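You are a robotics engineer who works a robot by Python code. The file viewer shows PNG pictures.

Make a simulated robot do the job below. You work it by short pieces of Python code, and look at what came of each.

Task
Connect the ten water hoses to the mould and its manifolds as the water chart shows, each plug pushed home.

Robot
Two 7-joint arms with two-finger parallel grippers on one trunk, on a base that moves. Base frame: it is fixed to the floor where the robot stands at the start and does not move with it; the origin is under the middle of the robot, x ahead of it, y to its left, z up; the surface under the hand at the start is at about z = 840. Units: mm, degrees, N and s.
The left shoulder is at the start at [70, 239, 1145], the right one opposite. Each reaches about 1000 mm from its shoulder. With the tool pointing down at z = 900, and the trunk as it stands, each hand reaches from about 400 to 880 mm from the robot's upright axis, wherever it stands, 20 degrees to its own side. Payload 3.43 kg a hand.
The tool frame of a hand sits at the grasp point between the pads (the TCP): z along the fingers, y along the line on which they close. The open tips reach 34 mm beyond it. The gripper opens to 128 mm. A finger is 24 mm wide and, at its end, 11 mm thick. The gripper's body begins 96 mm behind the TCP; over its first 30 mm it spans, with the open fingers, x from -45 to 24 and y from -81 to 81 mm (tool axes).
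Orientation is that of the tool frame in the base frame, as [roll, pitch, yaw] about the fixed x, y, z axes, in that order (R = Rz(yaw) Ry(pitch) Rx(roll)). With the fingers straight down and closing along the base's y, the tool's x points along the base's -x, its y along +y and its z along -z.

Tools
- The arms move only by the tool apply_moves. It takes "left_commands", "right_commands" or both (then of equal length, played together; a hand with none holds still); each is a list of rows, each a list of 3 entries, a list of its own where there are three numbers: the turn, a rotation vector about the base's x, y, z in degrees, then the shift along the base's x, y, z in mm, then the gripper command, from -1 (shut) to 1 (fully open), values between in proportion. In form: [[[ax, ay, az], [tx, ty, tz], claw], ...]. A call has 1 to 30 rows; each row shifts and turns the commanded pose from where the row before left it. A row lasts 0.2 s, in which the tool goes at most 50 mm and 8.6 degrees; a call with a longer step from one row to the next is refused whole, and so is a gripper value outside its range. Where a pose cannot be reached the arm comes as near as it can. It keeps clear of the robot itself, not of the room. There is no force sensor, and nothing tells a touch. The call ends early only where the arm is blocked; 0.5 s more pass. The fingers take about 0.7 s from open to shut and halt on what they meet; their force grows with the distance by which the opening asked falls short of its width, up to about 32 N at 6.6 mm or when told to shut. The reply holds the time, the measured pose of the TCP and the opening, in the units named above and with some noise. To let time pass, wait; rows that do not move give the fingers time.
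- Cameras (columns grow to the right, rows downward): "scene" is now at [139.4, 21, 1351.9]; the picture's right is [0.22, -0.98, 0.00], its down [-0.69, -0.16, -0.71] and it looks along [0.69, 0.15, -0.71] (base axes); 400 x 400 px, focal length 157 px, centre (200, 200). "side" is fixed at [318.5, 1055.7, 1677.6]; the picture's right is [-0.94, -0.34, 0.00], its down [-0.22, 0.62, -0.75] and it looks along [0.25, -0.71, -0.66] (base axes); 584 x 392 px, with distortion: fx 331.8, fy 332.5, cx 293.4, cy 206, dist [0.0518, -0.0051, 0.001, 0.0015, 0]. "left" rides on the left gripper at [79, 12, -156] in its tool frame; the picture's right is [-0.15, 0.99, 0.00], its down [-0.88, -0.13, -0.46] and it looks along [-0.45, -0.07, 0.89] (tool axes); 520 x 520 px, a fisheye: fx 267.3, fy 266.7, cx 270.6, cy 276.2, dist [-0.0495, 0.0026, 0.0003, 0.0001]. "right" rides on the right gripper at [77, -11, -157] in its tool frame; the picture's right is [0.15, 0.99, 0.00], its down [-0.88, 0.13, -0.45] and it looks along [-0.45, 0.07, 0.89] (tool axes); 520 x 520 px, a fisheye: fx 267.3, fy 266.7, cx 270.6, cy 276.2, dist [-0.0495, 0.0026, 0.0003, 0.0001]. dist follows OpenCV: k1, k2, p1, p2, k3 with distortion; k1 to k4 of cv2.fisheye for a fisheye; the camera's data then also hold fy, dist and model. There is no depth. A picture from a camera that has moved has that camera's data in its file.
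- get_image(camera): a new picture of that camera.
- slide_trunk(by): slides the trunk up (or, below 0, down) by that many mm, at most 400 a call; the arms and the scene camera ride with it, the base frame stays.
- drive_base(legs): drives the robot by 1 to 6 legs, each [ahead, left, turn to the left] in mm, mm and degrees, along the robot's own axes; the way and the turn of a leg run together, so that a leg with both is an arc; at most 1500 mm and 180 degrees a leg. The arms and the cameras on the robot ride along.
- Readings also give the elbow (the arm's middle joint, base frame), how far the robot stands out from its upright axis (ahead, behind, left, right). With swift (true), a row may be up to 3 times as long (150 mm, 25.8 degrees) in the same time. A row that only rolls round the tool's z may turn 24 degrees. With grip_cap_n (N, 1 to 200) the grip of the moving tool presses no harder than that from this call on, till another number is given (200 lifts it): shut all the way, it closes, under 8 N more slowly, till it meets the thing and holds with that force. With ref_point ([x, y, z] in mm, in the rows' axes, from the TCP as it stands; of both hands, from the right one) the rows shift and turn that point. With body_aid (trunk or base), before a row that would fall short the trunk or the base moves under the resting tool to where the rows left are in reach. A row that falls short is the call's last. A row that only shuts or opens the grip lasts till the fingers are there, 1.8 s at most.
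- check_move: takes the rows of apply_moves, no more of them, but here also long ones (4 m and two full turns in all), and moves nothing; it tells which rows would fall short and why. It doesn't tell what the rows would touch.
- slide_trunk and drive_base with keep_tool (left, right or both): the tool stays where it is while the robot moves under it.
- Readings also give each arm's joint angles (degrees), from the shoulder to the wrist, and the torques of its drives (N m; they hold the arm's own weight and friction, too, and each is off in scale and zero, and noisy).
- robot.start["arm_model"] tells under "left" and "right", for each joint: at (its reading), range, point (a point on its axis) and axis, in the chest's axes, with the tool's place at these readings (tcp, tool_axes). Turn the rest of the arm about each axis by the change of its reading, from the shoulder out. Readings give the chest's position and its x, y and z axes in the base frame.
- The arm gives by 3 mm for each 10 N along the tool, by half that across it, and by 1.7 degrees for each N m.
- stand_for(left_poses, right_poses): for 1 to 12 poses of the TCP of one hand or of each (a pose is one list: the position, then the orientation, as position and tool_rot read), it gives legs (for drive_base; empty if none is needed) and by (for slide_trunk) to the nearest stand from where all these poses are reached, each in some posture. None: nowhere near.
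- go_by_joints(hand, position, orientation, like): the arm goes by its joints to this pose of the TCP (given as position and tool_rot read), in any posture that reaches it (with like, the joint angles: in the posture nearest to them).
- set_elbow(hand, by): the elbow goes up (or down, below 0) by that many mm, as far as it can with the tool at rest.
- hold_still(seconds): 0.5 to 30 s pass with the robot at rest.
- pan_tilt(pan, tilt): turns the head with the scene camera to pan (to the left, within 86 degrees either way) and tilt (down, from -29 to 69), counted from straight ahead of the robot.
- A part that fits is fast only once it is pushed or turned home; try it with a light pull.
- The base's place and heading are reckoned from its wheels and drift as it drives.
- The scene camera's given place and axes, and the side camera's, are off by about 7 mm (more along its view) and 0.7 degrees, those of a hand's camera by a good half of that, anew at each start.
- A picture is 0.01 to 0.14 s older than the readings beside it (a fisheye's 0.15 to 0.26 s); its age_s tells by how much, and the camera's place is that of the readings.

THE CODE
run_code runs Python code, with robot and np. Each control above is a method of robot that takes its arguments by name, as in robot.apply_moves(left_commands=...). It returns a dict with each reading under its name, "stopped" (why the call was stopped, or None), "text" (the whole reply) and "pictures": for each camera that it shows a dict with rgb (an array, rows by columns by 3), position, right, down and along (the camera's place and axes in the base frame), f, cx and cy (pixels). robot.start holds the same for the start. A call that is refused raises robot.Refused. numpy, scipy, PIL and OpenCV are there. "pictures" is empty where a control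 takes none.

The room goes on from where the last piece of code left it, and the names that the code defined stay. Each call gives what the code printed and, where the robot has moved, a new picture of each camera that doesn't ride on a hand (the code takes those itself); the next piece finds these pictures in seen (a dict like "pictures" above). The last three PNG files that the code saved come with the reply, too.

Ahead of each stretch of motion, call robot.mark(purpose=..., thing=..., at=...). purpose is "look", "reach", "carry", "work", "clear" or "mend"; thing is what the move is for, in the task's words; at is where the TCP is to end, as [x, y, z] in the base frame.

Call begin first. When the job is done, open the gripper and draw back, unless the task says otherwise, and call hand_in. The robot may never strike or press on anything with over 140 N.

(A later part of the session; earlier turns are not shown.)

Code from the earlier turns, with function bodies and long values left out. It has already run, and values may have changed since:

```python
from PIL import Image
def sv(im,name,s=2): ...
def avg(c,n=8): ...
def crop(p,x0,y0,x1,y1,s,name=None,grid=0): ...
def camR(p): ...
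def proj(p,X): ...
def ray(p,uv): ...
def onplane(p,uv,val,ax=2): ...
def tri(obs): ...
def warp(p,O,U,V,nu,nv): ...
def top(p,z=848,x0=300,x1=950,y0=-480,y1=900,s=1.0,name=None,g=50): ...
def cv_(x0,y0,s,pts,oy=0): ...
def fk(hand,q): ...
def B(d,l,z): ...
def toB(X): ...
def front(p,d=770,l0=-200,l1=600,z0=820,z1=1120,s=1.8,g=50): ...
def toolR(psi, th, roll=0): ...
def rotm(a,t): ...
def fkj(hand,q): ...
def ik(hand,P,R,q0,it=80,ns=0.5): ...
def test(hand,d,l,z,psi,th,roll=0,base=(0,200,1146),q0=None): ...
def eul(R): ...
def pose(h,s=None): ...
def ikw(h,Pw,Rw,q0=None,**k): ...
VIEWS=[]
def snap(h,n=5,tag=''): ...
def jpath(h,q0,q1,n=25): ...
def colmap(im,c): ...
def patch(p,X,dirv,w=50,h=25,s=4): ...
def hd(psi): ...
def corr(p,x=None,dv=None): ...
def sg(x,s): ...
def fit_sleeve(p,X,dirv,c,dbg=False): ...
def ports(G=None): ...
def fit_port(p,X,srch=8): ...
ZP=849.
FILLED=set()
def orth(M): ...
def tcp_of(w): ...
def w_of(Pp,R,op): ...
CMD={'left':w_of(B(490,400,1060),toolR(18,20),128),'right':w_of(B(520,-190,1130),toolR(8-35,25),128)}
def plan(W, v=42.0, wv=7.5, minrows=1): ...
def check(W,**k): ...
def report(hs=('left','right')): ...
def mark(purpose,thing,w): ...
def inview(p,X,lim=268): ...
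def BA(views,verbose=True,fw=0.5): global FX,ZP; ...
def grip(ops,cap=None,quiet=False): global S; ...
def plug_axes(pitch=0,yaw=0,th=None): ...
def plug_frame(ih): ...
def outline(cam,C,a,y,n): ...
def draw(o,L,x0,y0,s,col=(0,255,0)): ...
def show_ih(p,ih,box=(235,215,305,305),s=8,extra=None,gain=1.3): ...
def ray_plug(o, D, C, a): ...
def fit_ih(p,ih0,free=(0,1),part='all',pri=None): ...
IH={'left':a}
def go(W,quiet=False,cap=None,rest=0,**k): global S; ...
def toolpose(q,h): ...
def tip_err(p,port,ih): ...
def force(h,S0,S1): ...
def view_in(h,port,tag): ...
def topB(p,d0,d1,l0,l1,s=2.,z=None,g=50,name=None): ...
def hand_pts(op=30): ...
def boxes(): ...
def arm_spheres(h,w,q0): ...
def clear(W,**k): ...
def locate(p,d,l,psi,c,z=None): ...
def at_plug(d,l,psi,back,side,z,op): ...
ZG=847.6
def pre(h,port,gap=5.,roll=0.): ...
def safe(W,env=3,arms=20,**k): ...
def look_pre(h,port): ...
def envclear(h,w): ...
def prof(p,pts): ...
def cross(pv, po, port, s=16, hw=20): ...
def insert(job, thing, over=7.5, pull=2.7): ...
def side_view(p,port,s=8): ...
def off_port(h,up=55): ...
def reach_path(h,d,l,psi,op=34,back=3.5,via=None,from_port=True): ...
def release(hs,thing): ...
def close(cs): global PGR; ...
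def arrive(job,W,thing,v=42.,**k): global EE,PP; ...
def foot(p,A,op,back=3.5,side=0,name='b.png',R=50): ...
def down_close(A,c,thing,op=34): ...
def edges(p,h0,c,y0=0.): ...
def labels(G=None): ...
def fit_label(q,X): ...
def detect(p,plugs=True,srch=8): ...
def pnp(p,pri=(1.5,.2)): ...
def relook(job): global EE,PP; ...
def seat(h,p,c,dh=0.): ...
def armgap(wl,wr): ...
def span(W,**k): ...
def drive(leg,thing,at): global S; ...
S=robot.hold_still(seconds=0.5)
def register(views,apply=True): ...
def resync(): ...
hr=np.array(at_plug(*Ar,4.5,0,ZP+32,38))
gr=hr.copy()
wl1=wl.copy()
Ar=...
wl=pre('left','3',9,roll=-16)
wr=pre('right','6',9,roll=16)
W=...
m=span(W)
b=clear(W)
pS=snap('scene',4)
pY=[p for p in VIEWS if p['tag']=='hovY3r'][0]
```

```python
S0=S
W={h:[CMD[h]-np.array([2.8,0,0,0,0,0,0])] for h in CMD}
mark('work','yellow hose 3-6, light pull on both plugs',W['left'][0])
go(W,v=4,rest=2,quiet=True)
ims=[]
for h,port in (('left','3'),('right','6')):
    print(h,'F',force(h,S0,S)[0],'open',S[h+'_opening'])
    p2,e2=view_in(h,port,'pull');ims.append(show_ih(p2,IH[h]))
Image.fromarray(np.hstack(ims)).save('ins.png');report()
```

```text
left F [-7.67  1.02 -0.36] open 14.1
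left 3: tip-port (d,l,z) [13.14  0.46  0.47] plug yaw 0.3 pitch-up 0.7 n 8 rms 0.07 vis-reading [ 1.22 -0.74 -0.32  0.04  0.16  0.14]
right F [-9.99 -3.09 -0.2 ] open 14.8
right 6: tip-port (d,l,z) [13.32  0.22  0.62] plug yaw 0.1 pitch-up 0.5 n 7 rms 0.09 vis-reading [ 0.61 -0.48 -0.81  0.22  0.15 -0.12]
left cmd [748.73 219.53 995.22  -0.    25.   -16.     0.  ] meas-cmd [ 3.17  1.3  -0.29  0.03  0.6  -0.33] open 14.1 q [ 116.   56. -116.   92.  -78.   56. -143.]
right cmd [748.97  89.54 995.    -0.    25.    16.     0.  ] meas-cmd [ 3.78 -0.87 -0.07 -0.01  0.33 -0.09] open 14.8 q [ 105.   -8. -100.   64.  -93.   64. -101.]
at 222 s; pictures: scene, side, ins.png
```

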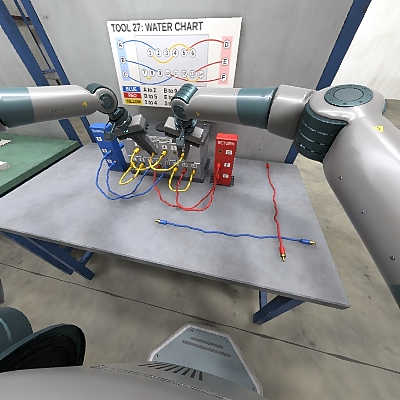

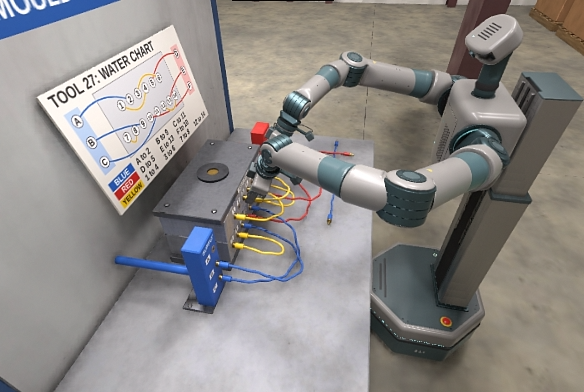

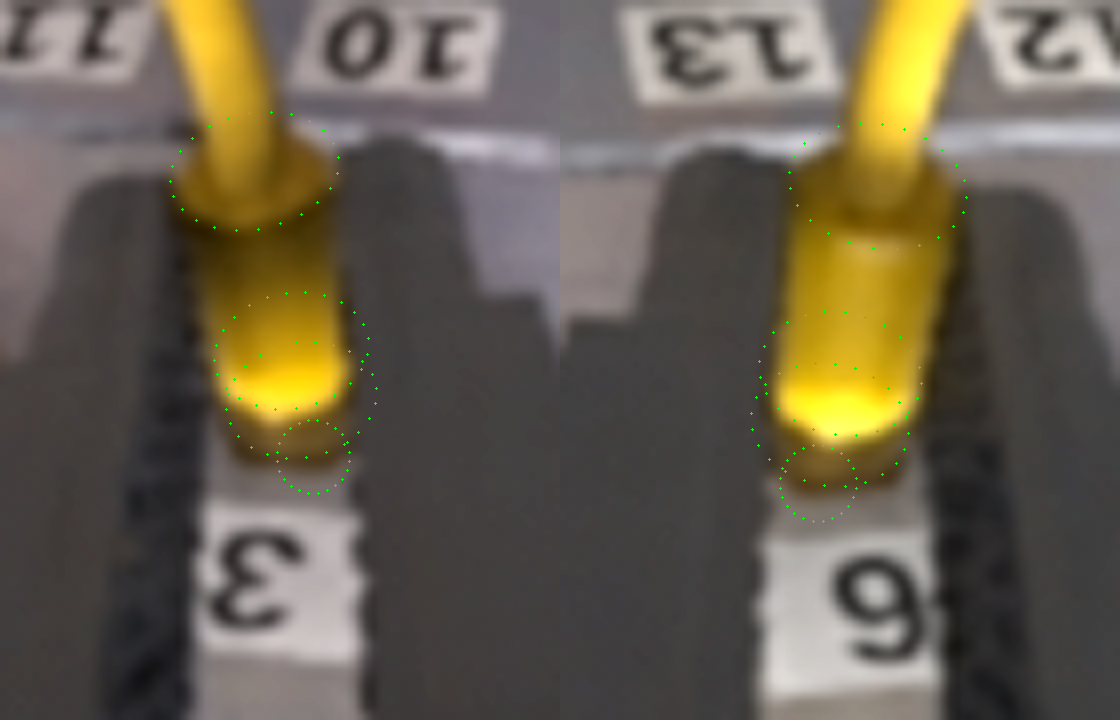

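```python
FILLED|={'3','6'}
ps=snap('scene',6,'r3')
topB(corr(ps),330,1060,-500,400,1.2,name='a.png')
sv(ps['rgb'],'b.png',2.5)
print(S['robot x, y, heading'], S['text'])
```

```text
[35.2, -135.4, 7.8] time: 222.1
left_position: [703.1, 330.0, 1022.6]
left_tool_rot: [-162.0, 24.5, -164.3]
left_opening: 14.1
left_joint angles: [116.1, 55.8, -115.6, 91.6, -77.5, 55.8, -143.3]
left_joint torques: [23.08, -7.23, 10.04, 1.27, 1.33, 0.62, -0.06]
left_elbow: [269.1, 481.3, 1250.0]
right_position: [724.7, 183.4, 1022.7]
right_tool_rot: [162.5, 24.3, -179.4]
right_opening: 14.8
right_joint angles: [104.8, -8.1, -99.7, 64.3, -92.8, 63.8, -100.6]
right_joint torques: [26.44, 1.58, 7.93, 0.4, 1.15, 0.4, 0.27]
right_elbow: [528.7, -217.0, 1243.2]
left joints allow a turn about the tool's z of: [20.0, -320.0]
right joints allow a turn about the tool's z of: [270.0, -70.0]
trunk travel left (down, up): [-624.0, 316.0]
robot x, y, heading: [35.2, -135.4, 7.8]
stands out: [753.0, 299.0, 663.0, 304.0]
chest position: [40.0, -130.4, 1142.9]
chest axes: [[0.9911, 0.1333, -0.0066], [-0.1333, 0.9911, -0.0028], [0.0062, 0.0037, 1.0]]
head pan, tilt: [12.7, 44.9]
at 222 s; pictures: a.png, b.png
```

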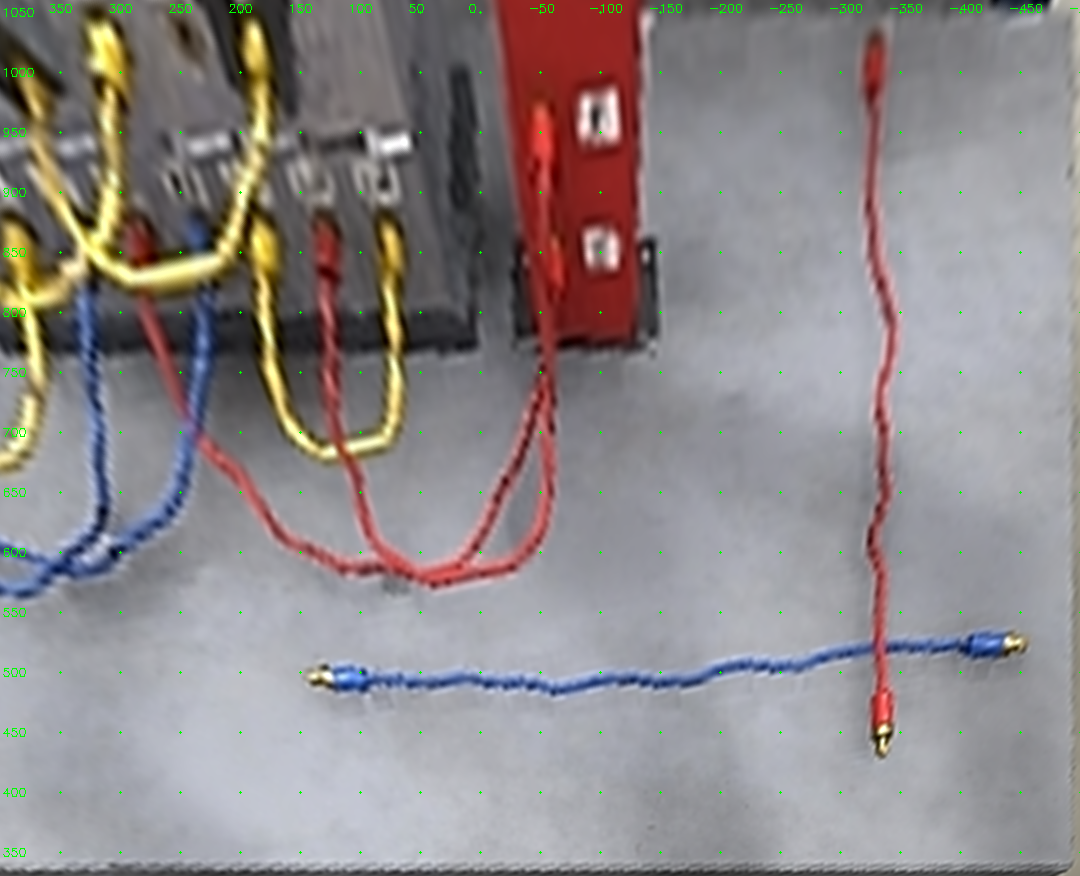

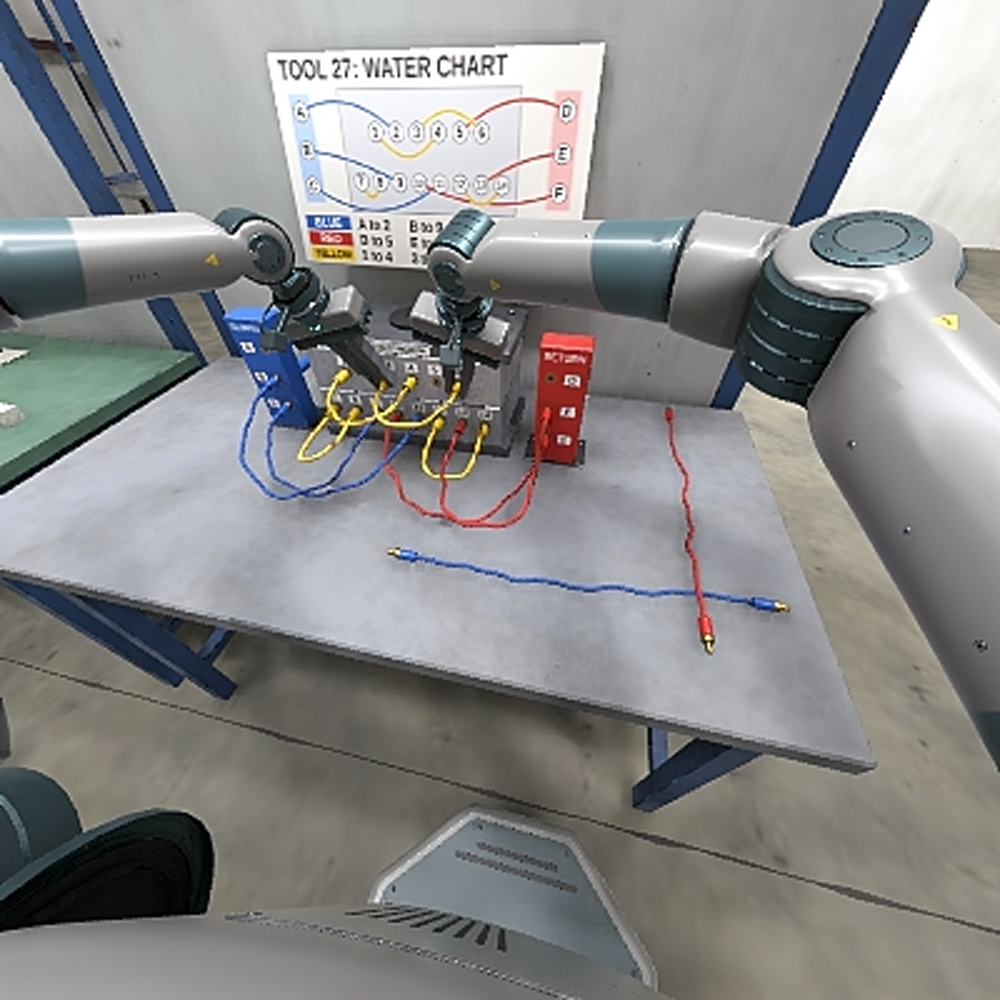

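```python
A3=locate(ps,468.4,-333.5,180,'r');F3=locate(ps,1000,-325,0,'r')
wl=at_plug(*A3,3.5,0,ZG,34)
print('left pick',wl)
for wr in ([800,-450,1000,0,25,0,34],[850,-400,950,0,25,0,34],[850,-450,1000,0,25,0,34],[900,-400,950,0,25,0,34],[900,-450,980,0,25,0,34],[880,-380,1100,0,25,0,34],[800,-520,1000,0,25,0,34],[700,-560,1000,0,25,0,34],[750,-300,1200,0,25,0,34]):
    print(wr,armgap(wl,wr))
for d in (850,900,930,960,996):
    wr=[d,-325,ZG,-10,25,0,34]
    print(d,[armgap(w,wr) for w in ([520,-60,1040,120,25,0,0],[500,-100,1040,130,25,0,0],[520,-40,1040,90,25,0,0],[560,-20,1040,90,25,0,0])],envclear('right',wr))
```

```text
plug at 469.8 -334.5 psi 179.7 rms 0.17
plug at 1007.9 -328.1 psi 0.1 rms 0.08
left pick [np.float64(473.3312888518045), np.float64(-334.54128374714287), 847.6, np.float64(179.69744545314995), 25.0, 0, 34]
[800, -450, 1000, 0, 25, 0, 34] (68, 11, 35)
[850, -400, 950, 0, 25, 0, 34] (58, 11, 34)
[850, -450, 1000, 0, 25, 0, 34] (96, 11, 27)
[900, -400, 950, 0, 25, 0, 34] (69, 11, 24)
[900, -450, 980, 0, 25, 0, 34] (106, 11, 18)
[880, -380, 1100, 0, 25, 0, 34] (138, 11, 22)
[800, -520, 1000, 0, 25, 0, 34] (129, 11, 26)
[700, -560, 1000, 0, 25, 0, 34] (117, 11, 31)
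[750, -300, 1200, 0, 25, 0, 34] (140, 11, 28)
850 [(130, 20, 40), (110, 21, 40), (171, 22, 40), (164, 21, 40)] 109.80134269823003
900 [(138, 20, 40), (114, 21, 40), (163, 22, 40), (165, 21, 40)] 82.0342762676537
930 [(123, 20, 34), (100, 21, 34), (147, 22, 34), (153, 21, 34)] 52.03427626765358
960 [(83, 20, -99), (61, 21, -99), (89, 22, -99), (103, 21, -99)] 22.034276267653695
996 [(82, 20, -99), (61, 21, -99), (82, 22, -99), (99, 21, -99)] -8.5
at 222 s; pictures: none, as the robot has not moved
```

```python
sv_op={h:CMD[h][6] for h in CMD}
for h in CMD: CMD[h][6]=28
ol=off_port('left');ol[1]+=12;orr=off_port('right');orr[1]-=12
hov=np.array(at_plug(*A3,3.5,0,ZP+36,34))
W={'left':[ol,[640,170,1075,25,25,-6,30],[545,-60,1030,100,25,0,34],[482,-300,935,170,25,0,34],hov],
   'right':[orr,[690,-40,1105,-5,25,6,30],[720,-270,1085,-10,25,0,34],[800,-410,1020,-12,25,0,34],[830,-425,1000,-12,25,0,34]]}
print(safe(W))
for h in CMD: CMD[h][6]=sv_op[h]
```

```text
N 28 {'left jointmargin': (11.4, 28), 'left mould': (15.5, 0), 'left top': (18.9, 1), 'right jointmargin': (14.5, 0), 'right mould': (15.2, 0), 'right top': (20.3, 0), 'arms': (-2.9, 22)}
28 rows: every row is in reach
NOT SAFE
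False
at 222 s; pictures: scene, side
```

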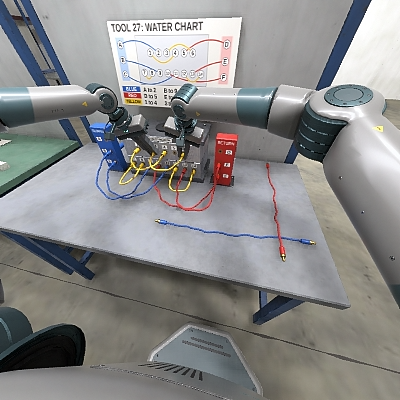

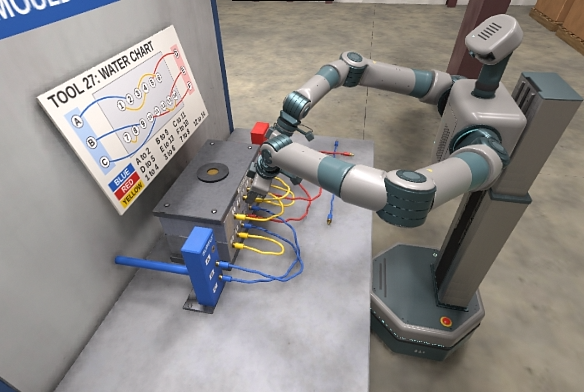

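```python
for h in CMD: CMD[h][6]=28
W={'left':[ol,[640,180,1075,25,25,-6,30],[540,-20,1020,100,25,0,34],[478,-285,920,170,25,0,34],hov],
   'right':[orr,[695,-60,1115,-5,25,6,30],[750,-340,1100,-10,25,0,34],[845,-450,1050,-12,25,0,34],[855,-455,1040,-12,25,0,34]]}
clear(W)
o=plan(W);print(np.round(np.c_[o['left'][1][:,:4],o['right'][1][:,:4]]))
for h in CMD: CMD[h][6]=sv_op[h]
```

```text
N 29 {'left jointmargin': (11.5, 29), 'left mould': (15.5, 0), 'left top': (19.1, 1), 'right jointmargin': (14.5, 0), 'right mould': (15.2, 0), 'right top': (20.3, 0), 'arms': (69.2, 0)}
[[ 749.  220.  995.   -0.  749.   90.  995.   -0.]
 [ 743.  224. 1010.    0.  742.   89. 1008.    0.]
 [ 730.  230. 1039.    0.  728.   83. 1036.    0.]
 [ 706.  228. 1058.    2.  714.   63. 1067.   -0.]
 [ 684.  217. 1067.    7.  705.   28. 1089.   -2.]
 [ 665.  203. 1072.   14.  699.   -7. 1104.   -3.]
 [ 649.  189. 1074.   21.  696.  -41. 1113.   -4.]
 [ 634.  173. 1075.   28.  695.  -74. 1115.   -5.]
 [ 621.  156. 1073.   35.  697. -107. 1115.   -6.]
 [ 609.  139. 1070.   42.  700. -139. 1114.   -7.]
 [ 598.  121. 1066.   50.  704. -170. 1113.   -7.]
 [ 588.  103. 1061.   57.  709. -200. 1112.   -8.]
 [ 579.   84. 1055.   64.  715. -229. 1110.   -8.]
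 [ 571.   64. 1048.   71.  722. -256. 1108.   -9.]
 [ 563.   44. 1041.   79.  729. -281. 1106.   -9.]
 [ 555.   23. 1034.   86.  736. -303. 1104.   -9.]
 [ 547.    1. 1027.   93.  743. -324. 1102.  -10.]
 [ 540.  -21. 1020.  100.  750. -341. 1100.  -10.]
 [ 532.  -45. 1012.  108.  758. -357. 1097.  -10.]
 [ 524.  -69. 1005.  115.  767. -371. 1093.  -11.]
 [ 517.  -94.  997.  122.  777. -385. 1089.  -11.]
 [ 510. -120.  989.  129.  788. -398. 1084.  -11.]
 [ 503. -147.  979.  137.  798. -411. 1079.  -11.]
 [ 497. -175.  969.  144.  809. -422. 1073.  -12.]
 [ 491. -204.  958.  151.  820. -432. 1067.  -12.]
 [ 485. -235.  944.  159.  831. -440. 1060.  -12.]
 [ 481. -266.  930.  166.  840. -447. 1054.  -12.]
 [ 476. -300.  911.  173.  848. -452. 1047.  -12.]
 [ 474. -323.  893.  178.  853. -454. 1042.  -12.]
 [ 473. -335.  884.  180.  855. -455. 1040.  -12.]]
at 222 s; pictures: none, as the robot has not moved
```

```python
for h in CMD: CMD[h][6]=28
ok=safe(W)
for h in CMD: CMD[h][6]=sv_op[h]
if ok:
    release(['left','right'],'yellow hose 3-6')
    mark('reach','red hose D-5, near plug',hov);go(W,rest=2)
    pl=snap('left',4,'hoverR3');pr=snap('right',4,'waitR3')
    A3h=locate(pl,*A3,'r');foot(pl,A3h,34)
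    Image.fromarray(np.hstack([pl['rgb'],pr['rgb']])).save('a.png')
```

```text
N 29 {'left jointmargin': (11.5, 29), 'left mould': (15.5, 0), 'left top': (19.1, 1), 'right jointmargin': (14.5, 0), 'right mould': (15.2, 0), 'right top': (20.3, 0), 'arms': (69.2, 0)}
29 rows: every row is in reach
t 230.2 rows 31
left cmd [ 473.33 -334.54  883.57  179.7    25.      0.     34.  ] meas-cmd [ 0.12  0.94  0.13 -0.1   0.2   0.  ] open 33.5 q [ 108.  -14. -119.   73.  -36.   74.   67.]
right cmd [ 855. -455. 1040.  -12.   25.    0.   34.] meas-cmd [-0.15 -1.35 -0.15  0.1  -0.1   0.  ] open 33.7 q [ 110.   32. -106.   66.  -90.   74. -134.]
plug at 468.4 -334.6 psi 181.8 rms 0.08
at 230 s; pictures: scene, side, b.png, a.png
```

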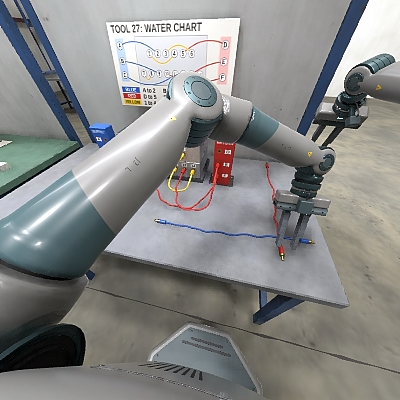

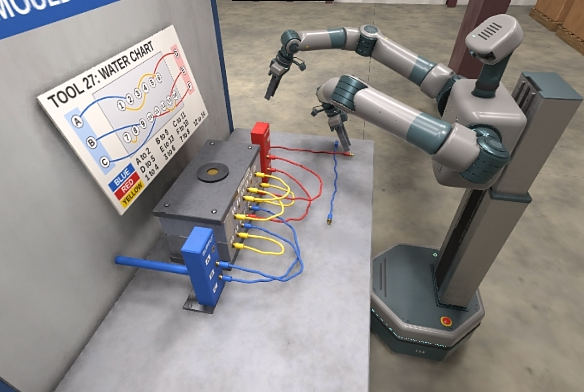

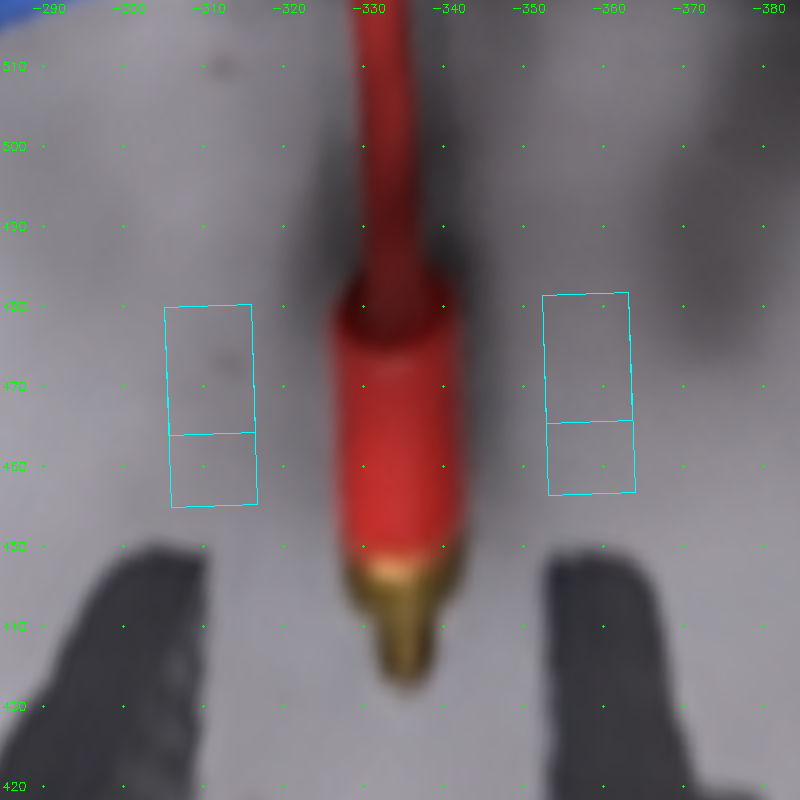

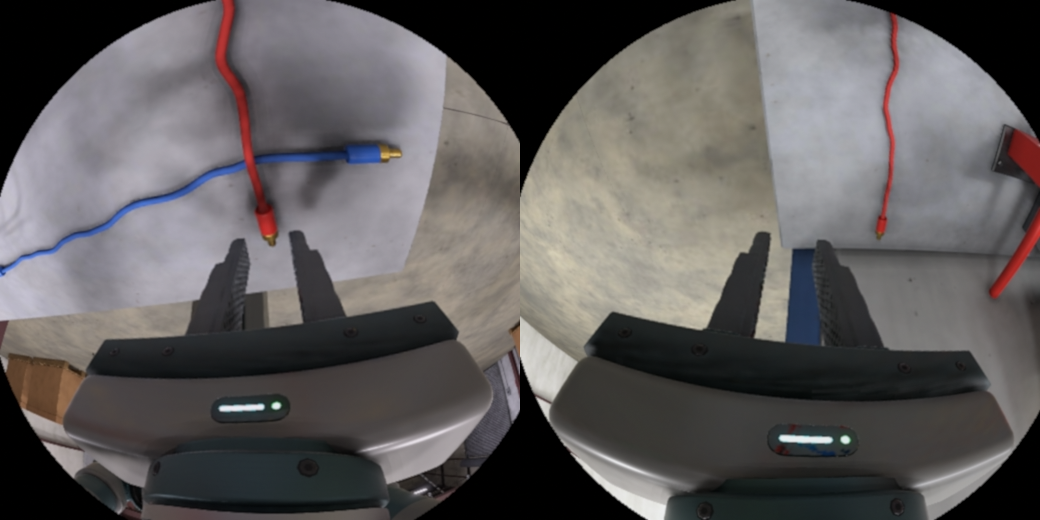

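```python
B2r=locate(pl,524,-417,-90,'b')
F3h=locate(pr,*F3,'r')
down_close({'left':A3h},'r','red hose D-5, near plug')
```

```text
plug at 525.6 -419.3 psi -90.1 rms 0.11
plug at 996.9 -331.8 psi 0.3 rms 0.08
t 232.1
left cmd [ 471.87 -334.46  847.6   181.83   25.      0.      0.  ] meas-cmd [-0.08  1.33  0.98 -0.27  0.1  -0.09] open 14.5 q [ 104.  -14. -119.   73.  -39.   71.   70.]
left seat [-0.55 -0.11 -0.69  0.    0.  ]
at 232 s; pictures: scene, side, seat.png
```

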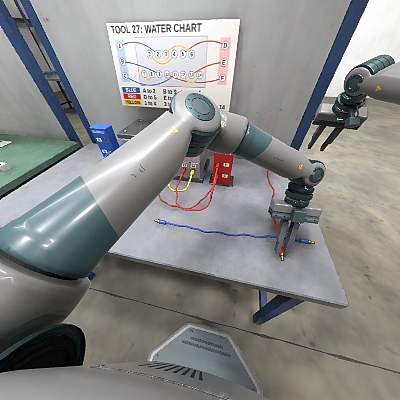

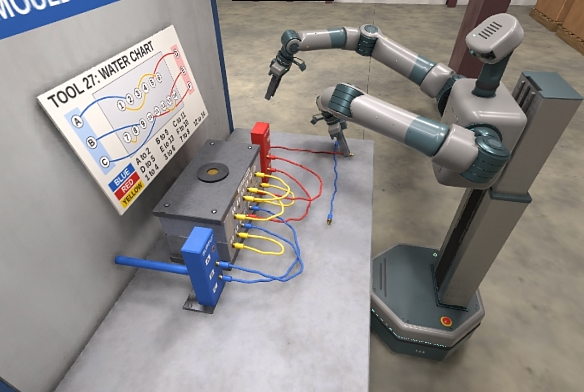

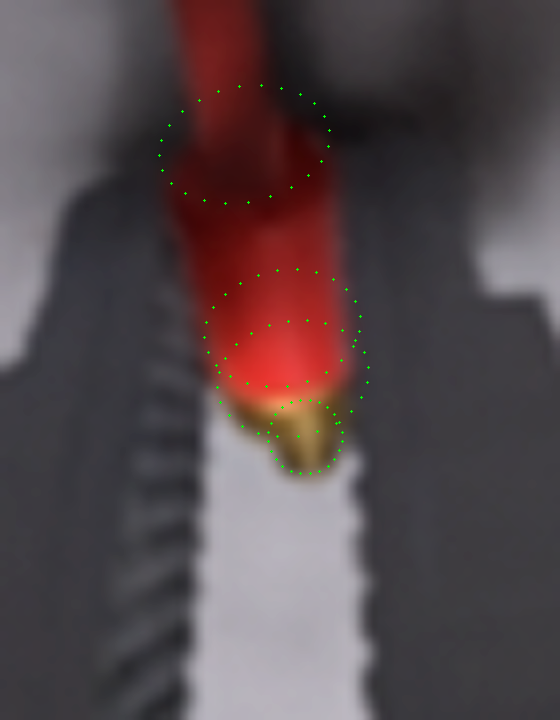

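```python
W={'left':[[468,-330,915,179,25,0,0],[478,-235,1015,145,25,0,0],[520,-50,1040,90,25,0,0]],
   'right':[[855,-453,1038,-12,25,0,34],[857,-430,1020,-14,25,0,34],[860,-360,960,-18,25,0,34]]}
if safe(W,v=36):
    mark('carry','red hose D-5, near plug toward port 5',W['left'][-1]);go(W,rest=3,v=36)
    pl=snap('left',4,'liftR3');pr=snap('right',4,'waitR3b');ps=snap('scene',3,'r3b')
    Image.fromarray(np.hstack([pl['rgb'],pr['rgb']])).save('a.png')
    topB(corr(pr),700,1040,-480,-120,2.5,name='b.png')
    Image.fromarray(show_ih(pl,IH['left'],gain=1.2)).save('c.png')
```

```text
N 16 {'left jointmargin': (10.5, 0), 'right jointmargin': (37.6, 0), 'arms': (75.4, 5)}
16 rows: every row is in reach
t 236.0 rows 19
left cmd [ 520.  -50. 1040.   90.   25.    0.    0.] meas-cmd [-0.59  1.26  0.1  -0.4   0.2   0.  ] open 14.4 q [ 122.   13. -107.  106.  -64.  100.   -6.]
right cmd [ 860. -360.  960.  -18.   25.    0.   34.] meas-cmd [ 0.04 -0.21  0.18  0.12  0.1  -0.18] open 33.7 q [ 104.   24. -109.   68.  -96.   71. -116.]
at 236 s; pictures: scene, side, a.png, b.png, c.png
```

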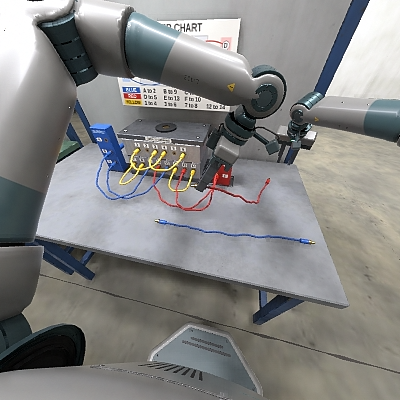

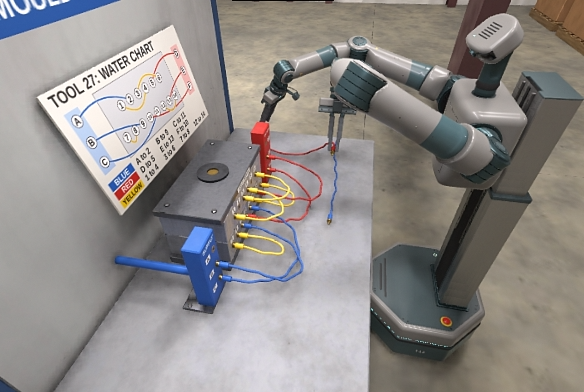

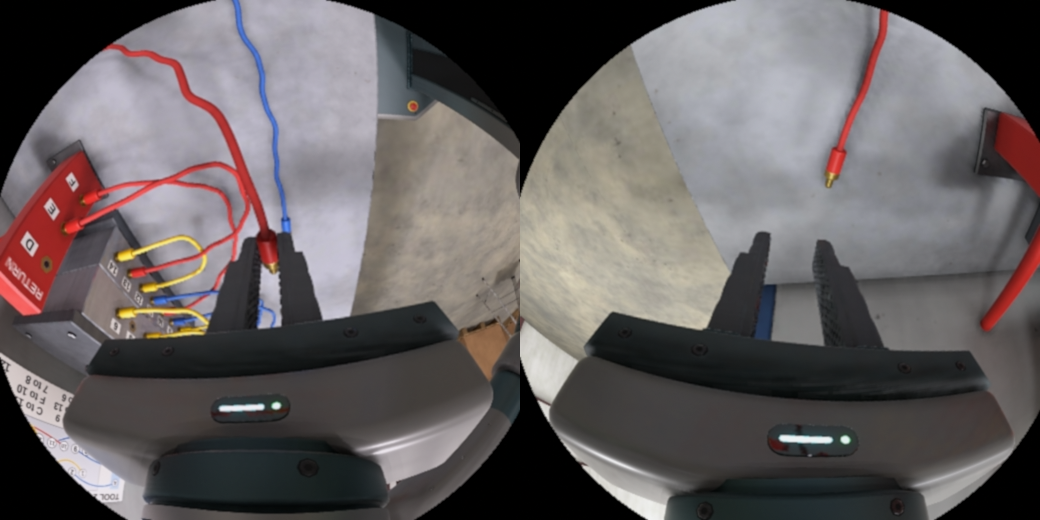

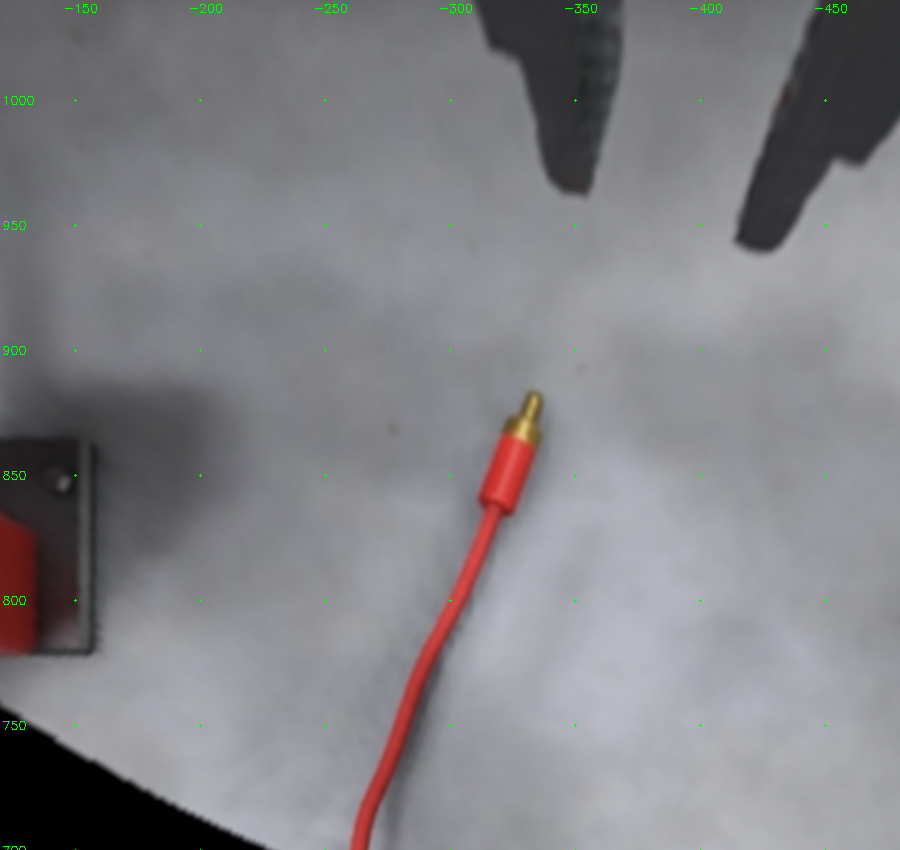

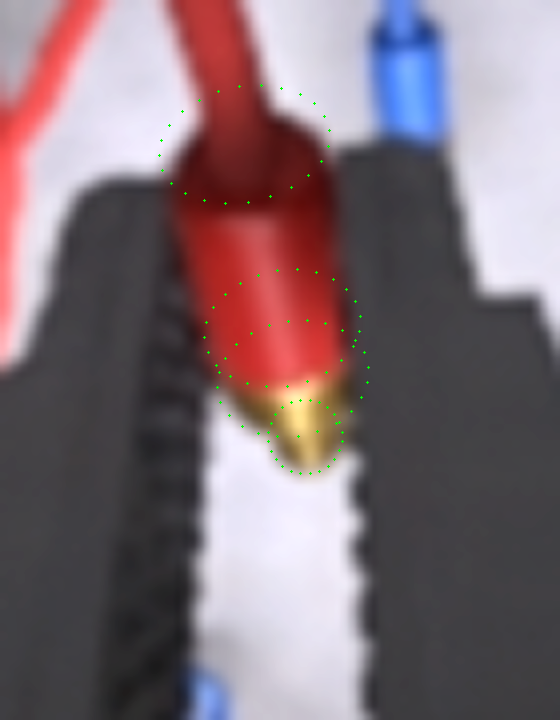

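```python
F3a=locate(pr,850,-323,-18,'r');pr0=pr
hv=at_plug(*F3a,3.5,0,ZP+36,34)
W={'right':[[850,-335,915,F3a[2],25,0,34],hv]}
if safe(W):
    mark('reach','red hose D-5, far plug',hv);go(W,rest=2,v=30)
    pr=snap('right',4,'hoverF3');F3h=locate(pr,*F3a,'r');foot(pr,F3h,34)
    sv(pr['rgb'],'a.png',1.6)
```

```text
plug at 850.2 -322.6 psi -20.1 rms 0.10
N 4 {'right jointmargin': (40.3, 0), 'arms': (142.2, 4)}
4 rows: every row is in reach
t 237.8 rows 7
right cmd [ 846.95 -321.43  883.57  -20.13   25.      0.     34.  ] meas-cmd [ 0.97 -0.57 -0.4   0.05  0.   -0.18] open 33.7 q [  99.   20. -111.   71. -100.   68. -106.]
plug at 847.3 -320.7 psi -19.9 rms 0.09
at 238 s; pictures: scene, side, b.png, a.png
```

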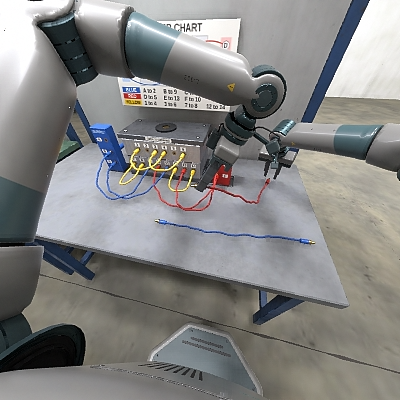

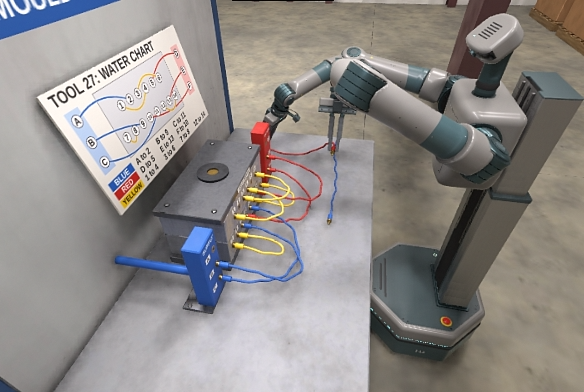

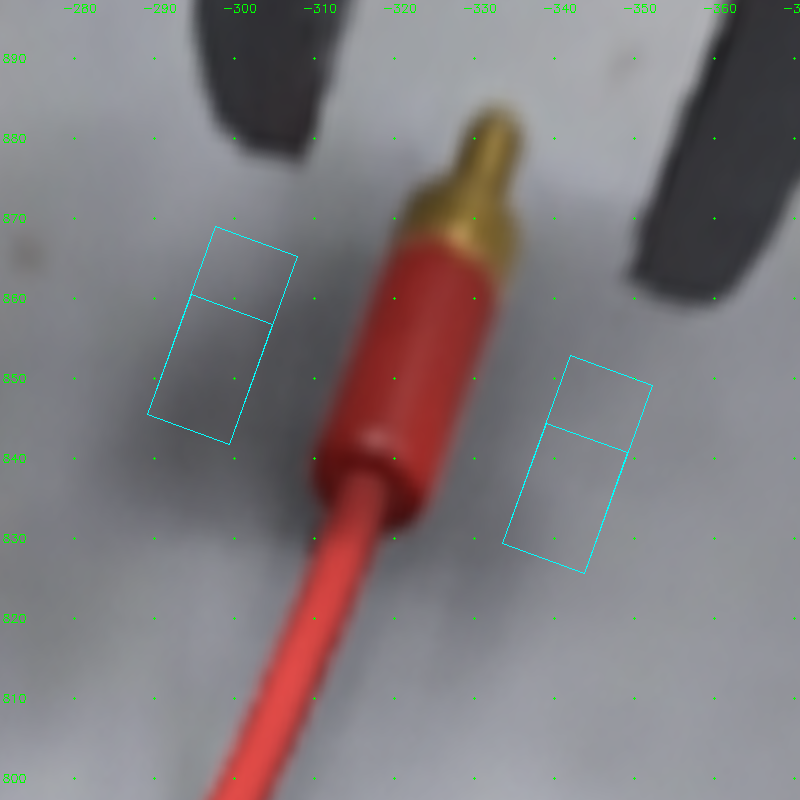

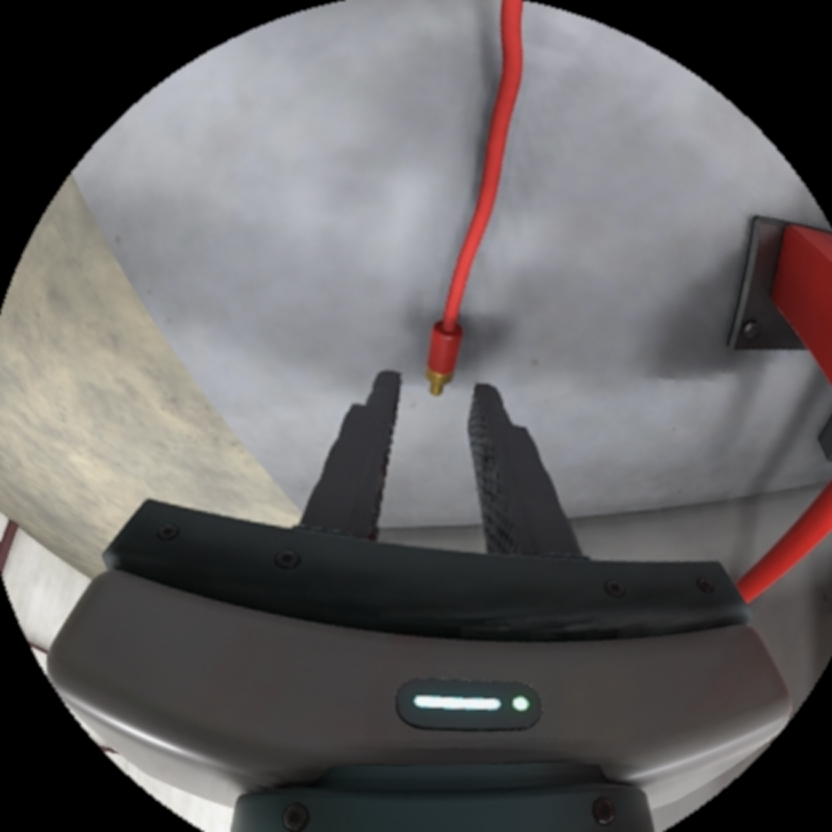

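```python
pr=snap('right',4,'hoverF3');F3h=locate(pr,*F3h,'r')
down_close({'right':F3h},'r','red hose D-5, far plug')
```

```text
plug at 847.3 -320.7 psi -19.9 rms 0.09
t 239.6
right cmd [ 843.98 -319.53  847.6   -19.92   25.      0.      0.  ] meas-cmd [-0.27 -0.51 -0.28  0.29 -0.3  -0.27] open 14.7 q [  97.   20. -113.   71. -102.   65. -104.]
right seat [ 3.07 -0.22  0.58  0.    0.  ]
at 240 s; pictures: scene, side, seat.png
```

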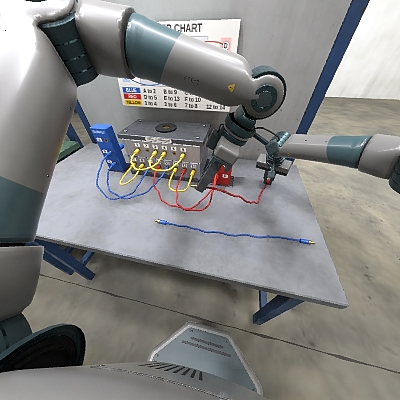

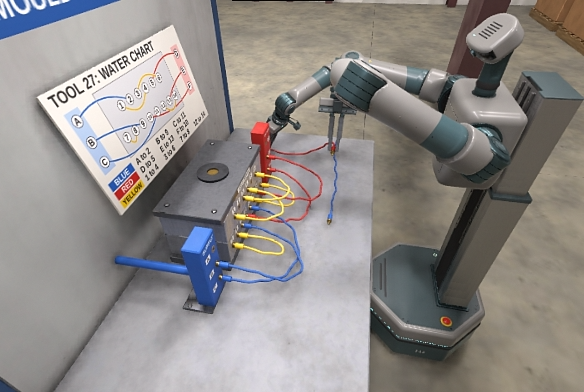

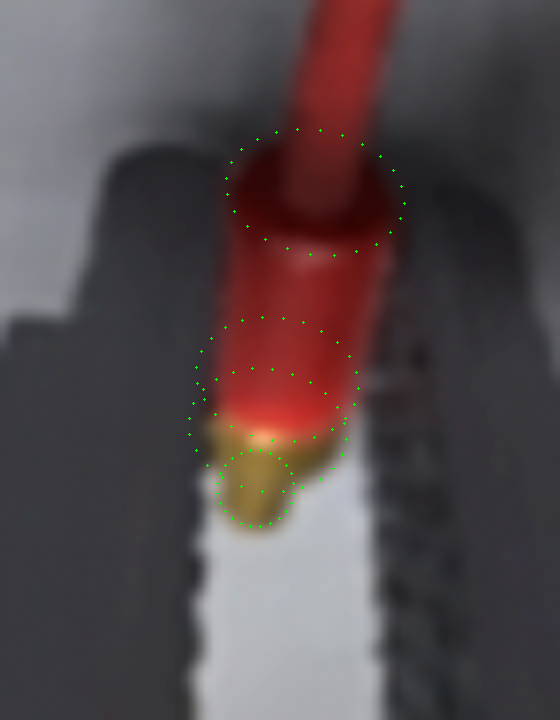

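```python
pL=pre('left','5',gap=7,roll=-4);pR=pre('right','D',gap=7,roll=3);print(pL,pR)
W={'left':[[530,-35,1048,84,25,0,0],[595,65,1075,48,25,-2,0],[675,pL[1]-2,1068,8,25,-4,0],[716,pL[1],1016,0,25,-4,0],pL],
   'right':[[828,-313,915,-20,25,0,0],[750,-250,1035,-16,25,0,0],[700,-125,1068,-6,25,2,0],[718,pR[1]-3,1036,0,25,3,0],pR]}
o=plan(W);print(np.round(np.c_[o['left'][1][:,:4],o['right'][1][:,:4]]))
arrive({'left':'5','right':'D'},W,'red hose D-5',v=36)
```

```text
[736.34 132.09 994.63  -0.    25.    -4.     0.  ] [ 732.03  -71.72 1023.44   -0.     25.      3.      0.  ]
[[ 520.  -50. 1040.   90.  844. -320.  848.  -20.]
 [ 522.  -47. 1042.   89.  841. -319.  864.  -20.]
 [ 526.  -41. 1045.   86.  834. -316.  897.  -20.]
 [ 536.  -25. 1052.   81.  819. -308.  936.  -20.]
 [ 549.   -3. 1060.   73.  802. -297.  969.  -19.]
 [ 563.   19. 1066.   66.  784. -285.  995.  -18.]
 [ 576.   40. 1072.   58.  769. -271. 1016.  -17.]
 [ 590.   59. 1075.   51.  754. -256. 1031.  -16.]
 [ 604.   75. 1075.   43.  742. -239. 1041.  -15.]
 [ 616.   90. 1075.   36.  730. -220. 1050.  -14.]
 [ 629.  104. 1074.   28.  719. -198. 1057.  -12.]
 [ 643.  117. 1072.   21.  709. -175. 1063.  -10.]
 [ 660.  127. 1070.   13.  702. -147. 1067.   -8.]
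 [ 683.  131. 1062.    6.  702. -112. 1065.   -5.]
 [ 707.  132. 1028.    1.  713.  -80. 1044.   -1.]
 [ 726.  132. 1005.    0.  724.  -73. 1030.    0.]
 [ 736.  132.  995.   -0.  732.  -72. 1023.   -0.]]
N 17 {'left jointmargin': (18.0, 0), 'right jointmargin': (29.1, 17), 'arms': (88.7, 17)}
17 rows: every row is in reach
t 244.9 rows 19
left cmd [736.34 132.09 994.63  -0.    25.    -4.     0.  ] meas-cmd [-0.45  0.83 -0.54 -0.32  0.27 -0.07] open 14.5 q [ 109.   47. -103.  100.  -96.   70. -124.]
right cmd [ 732.03  -71.72 1023.44   -0.     25.      3.      0.  ] meas-cmd [ 0.2   0.05 -0.01 -0.16  0.14  0.08] open 14.7 q [ 111.    7. -102.   82.  -92.   74. -102.]
left 5: tip-port (d,l,z) [-7.09 -0.47 -0.15] plug yaw -0.4 pitch-up 0.2 n 9 rms 0.11 vis-reading [ 0.36 -1.09  0.29 -0.04 -0.1  -0.02]
['2', 'D', 'L1', 'L2', 'L3', 'L8', 'L9', 'L10', 'L13']
right D: tip-port (d,l,z) [-5.57 -0.65 -1.3 ] plug yaw -0.1 pitch-up 0.0 n 4 rms 0.03 vis-reading [ 1.22 -0.62 -1.29  0.05 -0.13 -0.  ]
['L5', 'L6', 'LF', 'LE']
at 245 s; pictures: scene, side, a.png, b.png, c.png
```

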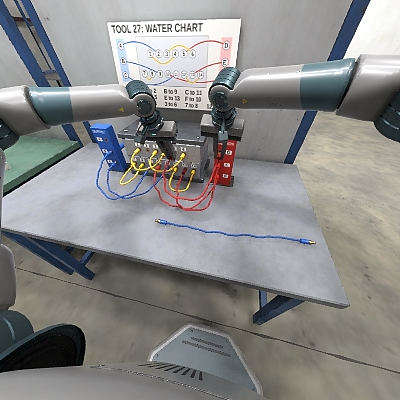

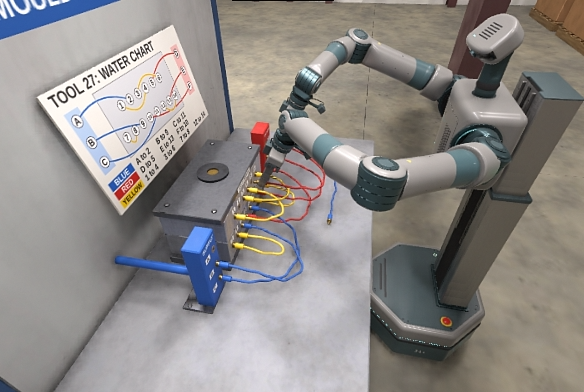

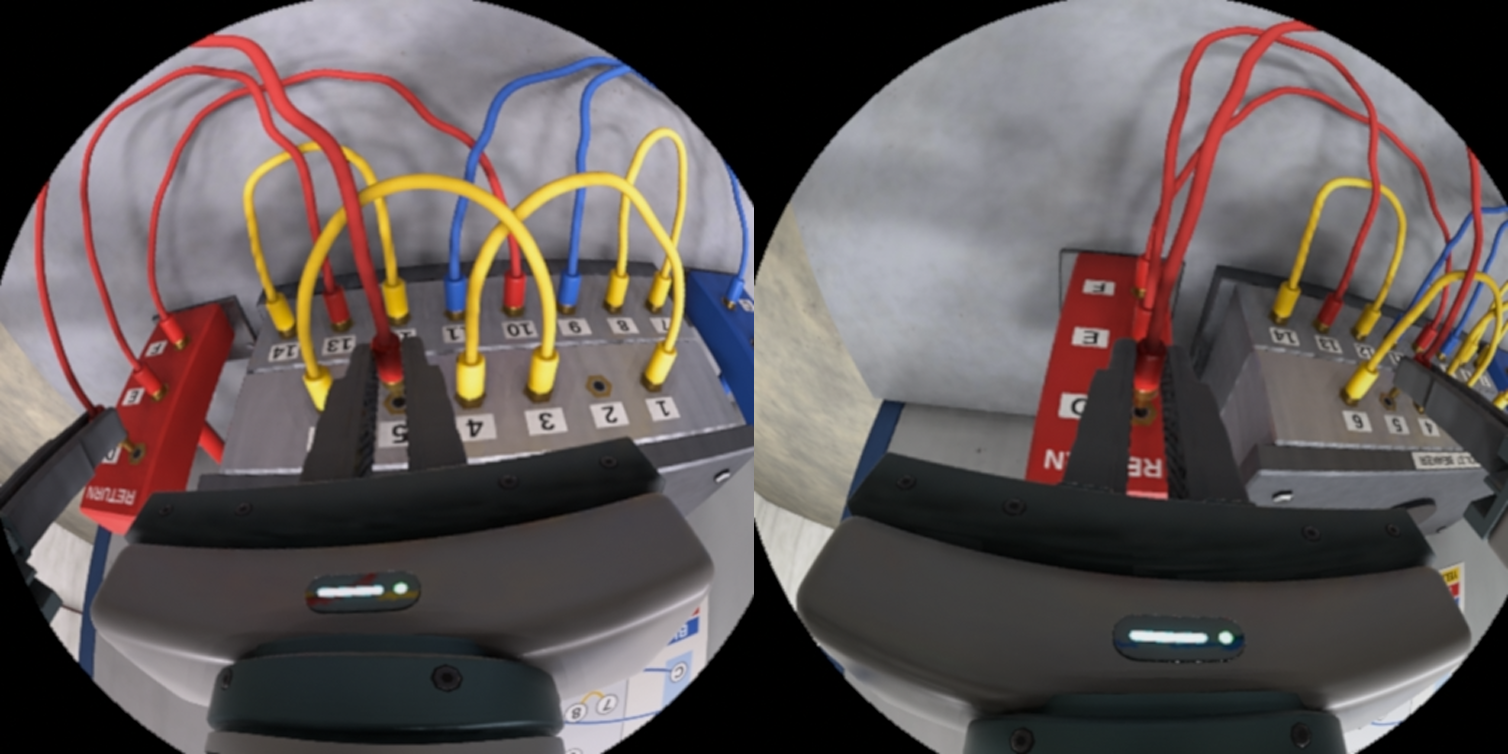

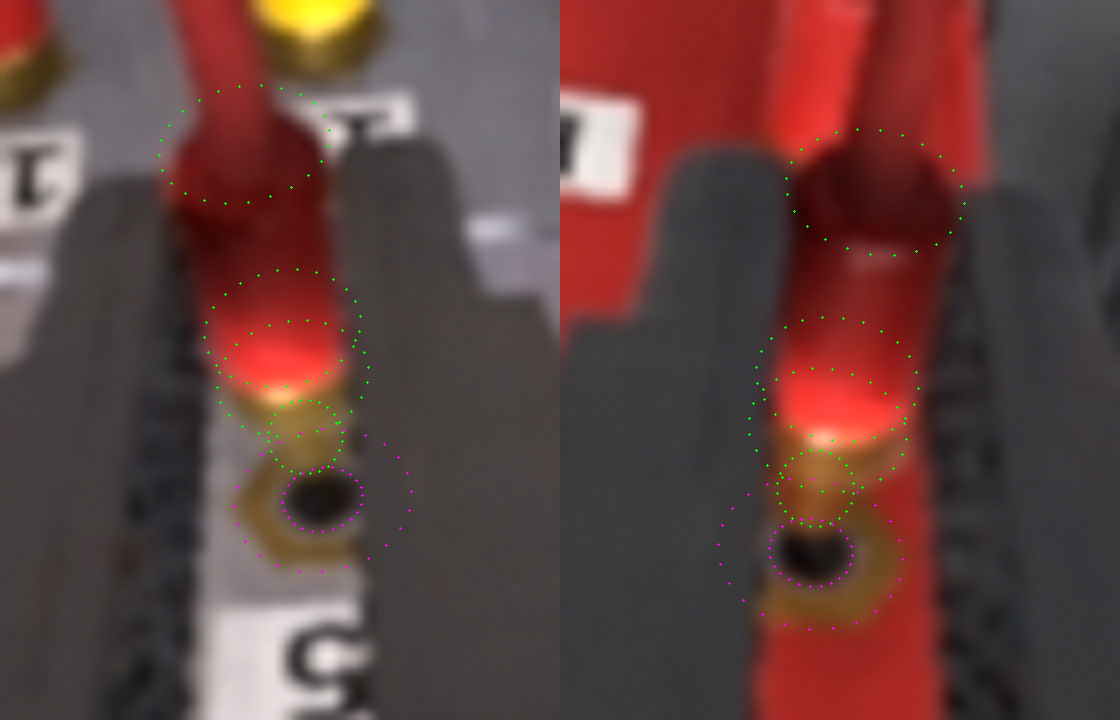

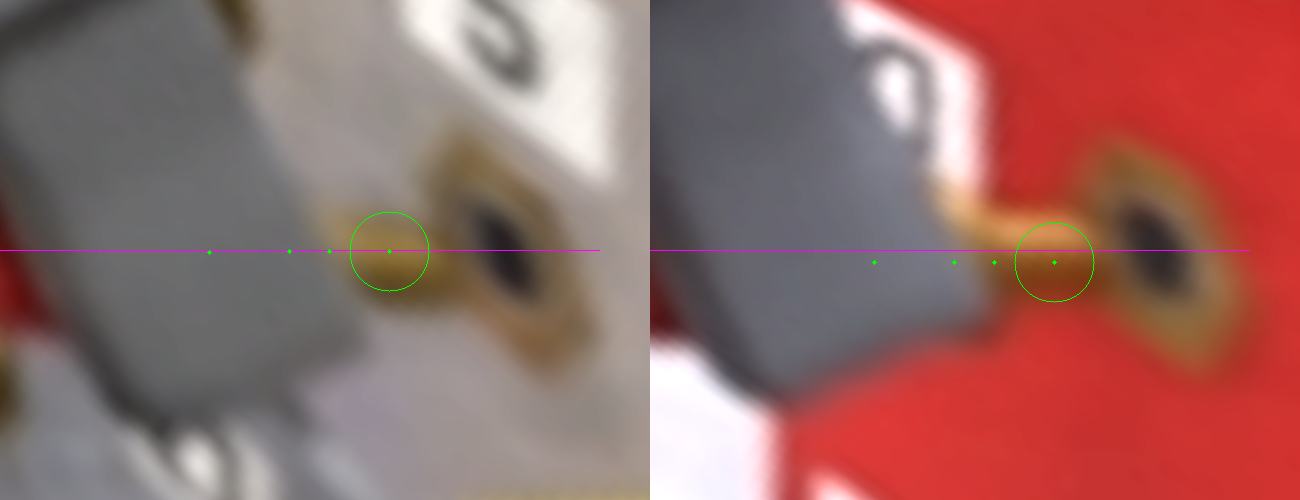

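```python
IH['left']=np.array([1.35,-0.11,-2.25,0.6,0])
eL,_=tip_err(PP['left'],'5',IH['left'])
ok=insert({'left':('5',eL),'right':('D',np.array([-5.5,-0.55,-1.0]))},'red hose D-5',over=7.5,pull=3.8)
```

```text
left 5: tip-port (d,l,z) [-5.19 -0.63 -2.06] plug yaw -0.4 pitch-up -0.4 n 9 rms 0.11 vis-reading [ 0.36 -1.09  0.29 -0.04 -0.1  -0.02]
left feed depth 6.9 F [ 5.19 -0.35  2.31]
right feed depth 8.6 F [ 5.19  0.61 -1.5 ]
left press depth 12.8 F [22.57 -1.56  4.41]
right press depth 15.0 F [15.4   3.24  0.17]
left pull: cmd 9.7 depth 12.6 F [-5.85  0.64  4.67] open 14.4 t 248.7
left 5: tip-port (d,l,z) [11.93 -0.62 -0.61] plug yaw -0.3 pitch-up -0.3 n 6 rms 0.11 vis-reading [-0.29  0.08 -0.18  0.1  -0.03  0.11]
5 CHECK
right pull: cmd 11.2 depth 15.3 F [-3.41 -2.05 -2.37] open 14.7 t 248.7
right D: tip-port (d,l,z) [14.17  0.16  0.06] plug yaw -0.1 pitch-up 0.3 n 4 rms 0.10 vis-reading [ 0.12  0.45 -0.84  0.   -0.08 -0.13]
D HOME
at 249 s; pictures: scene, side, ins.png
```

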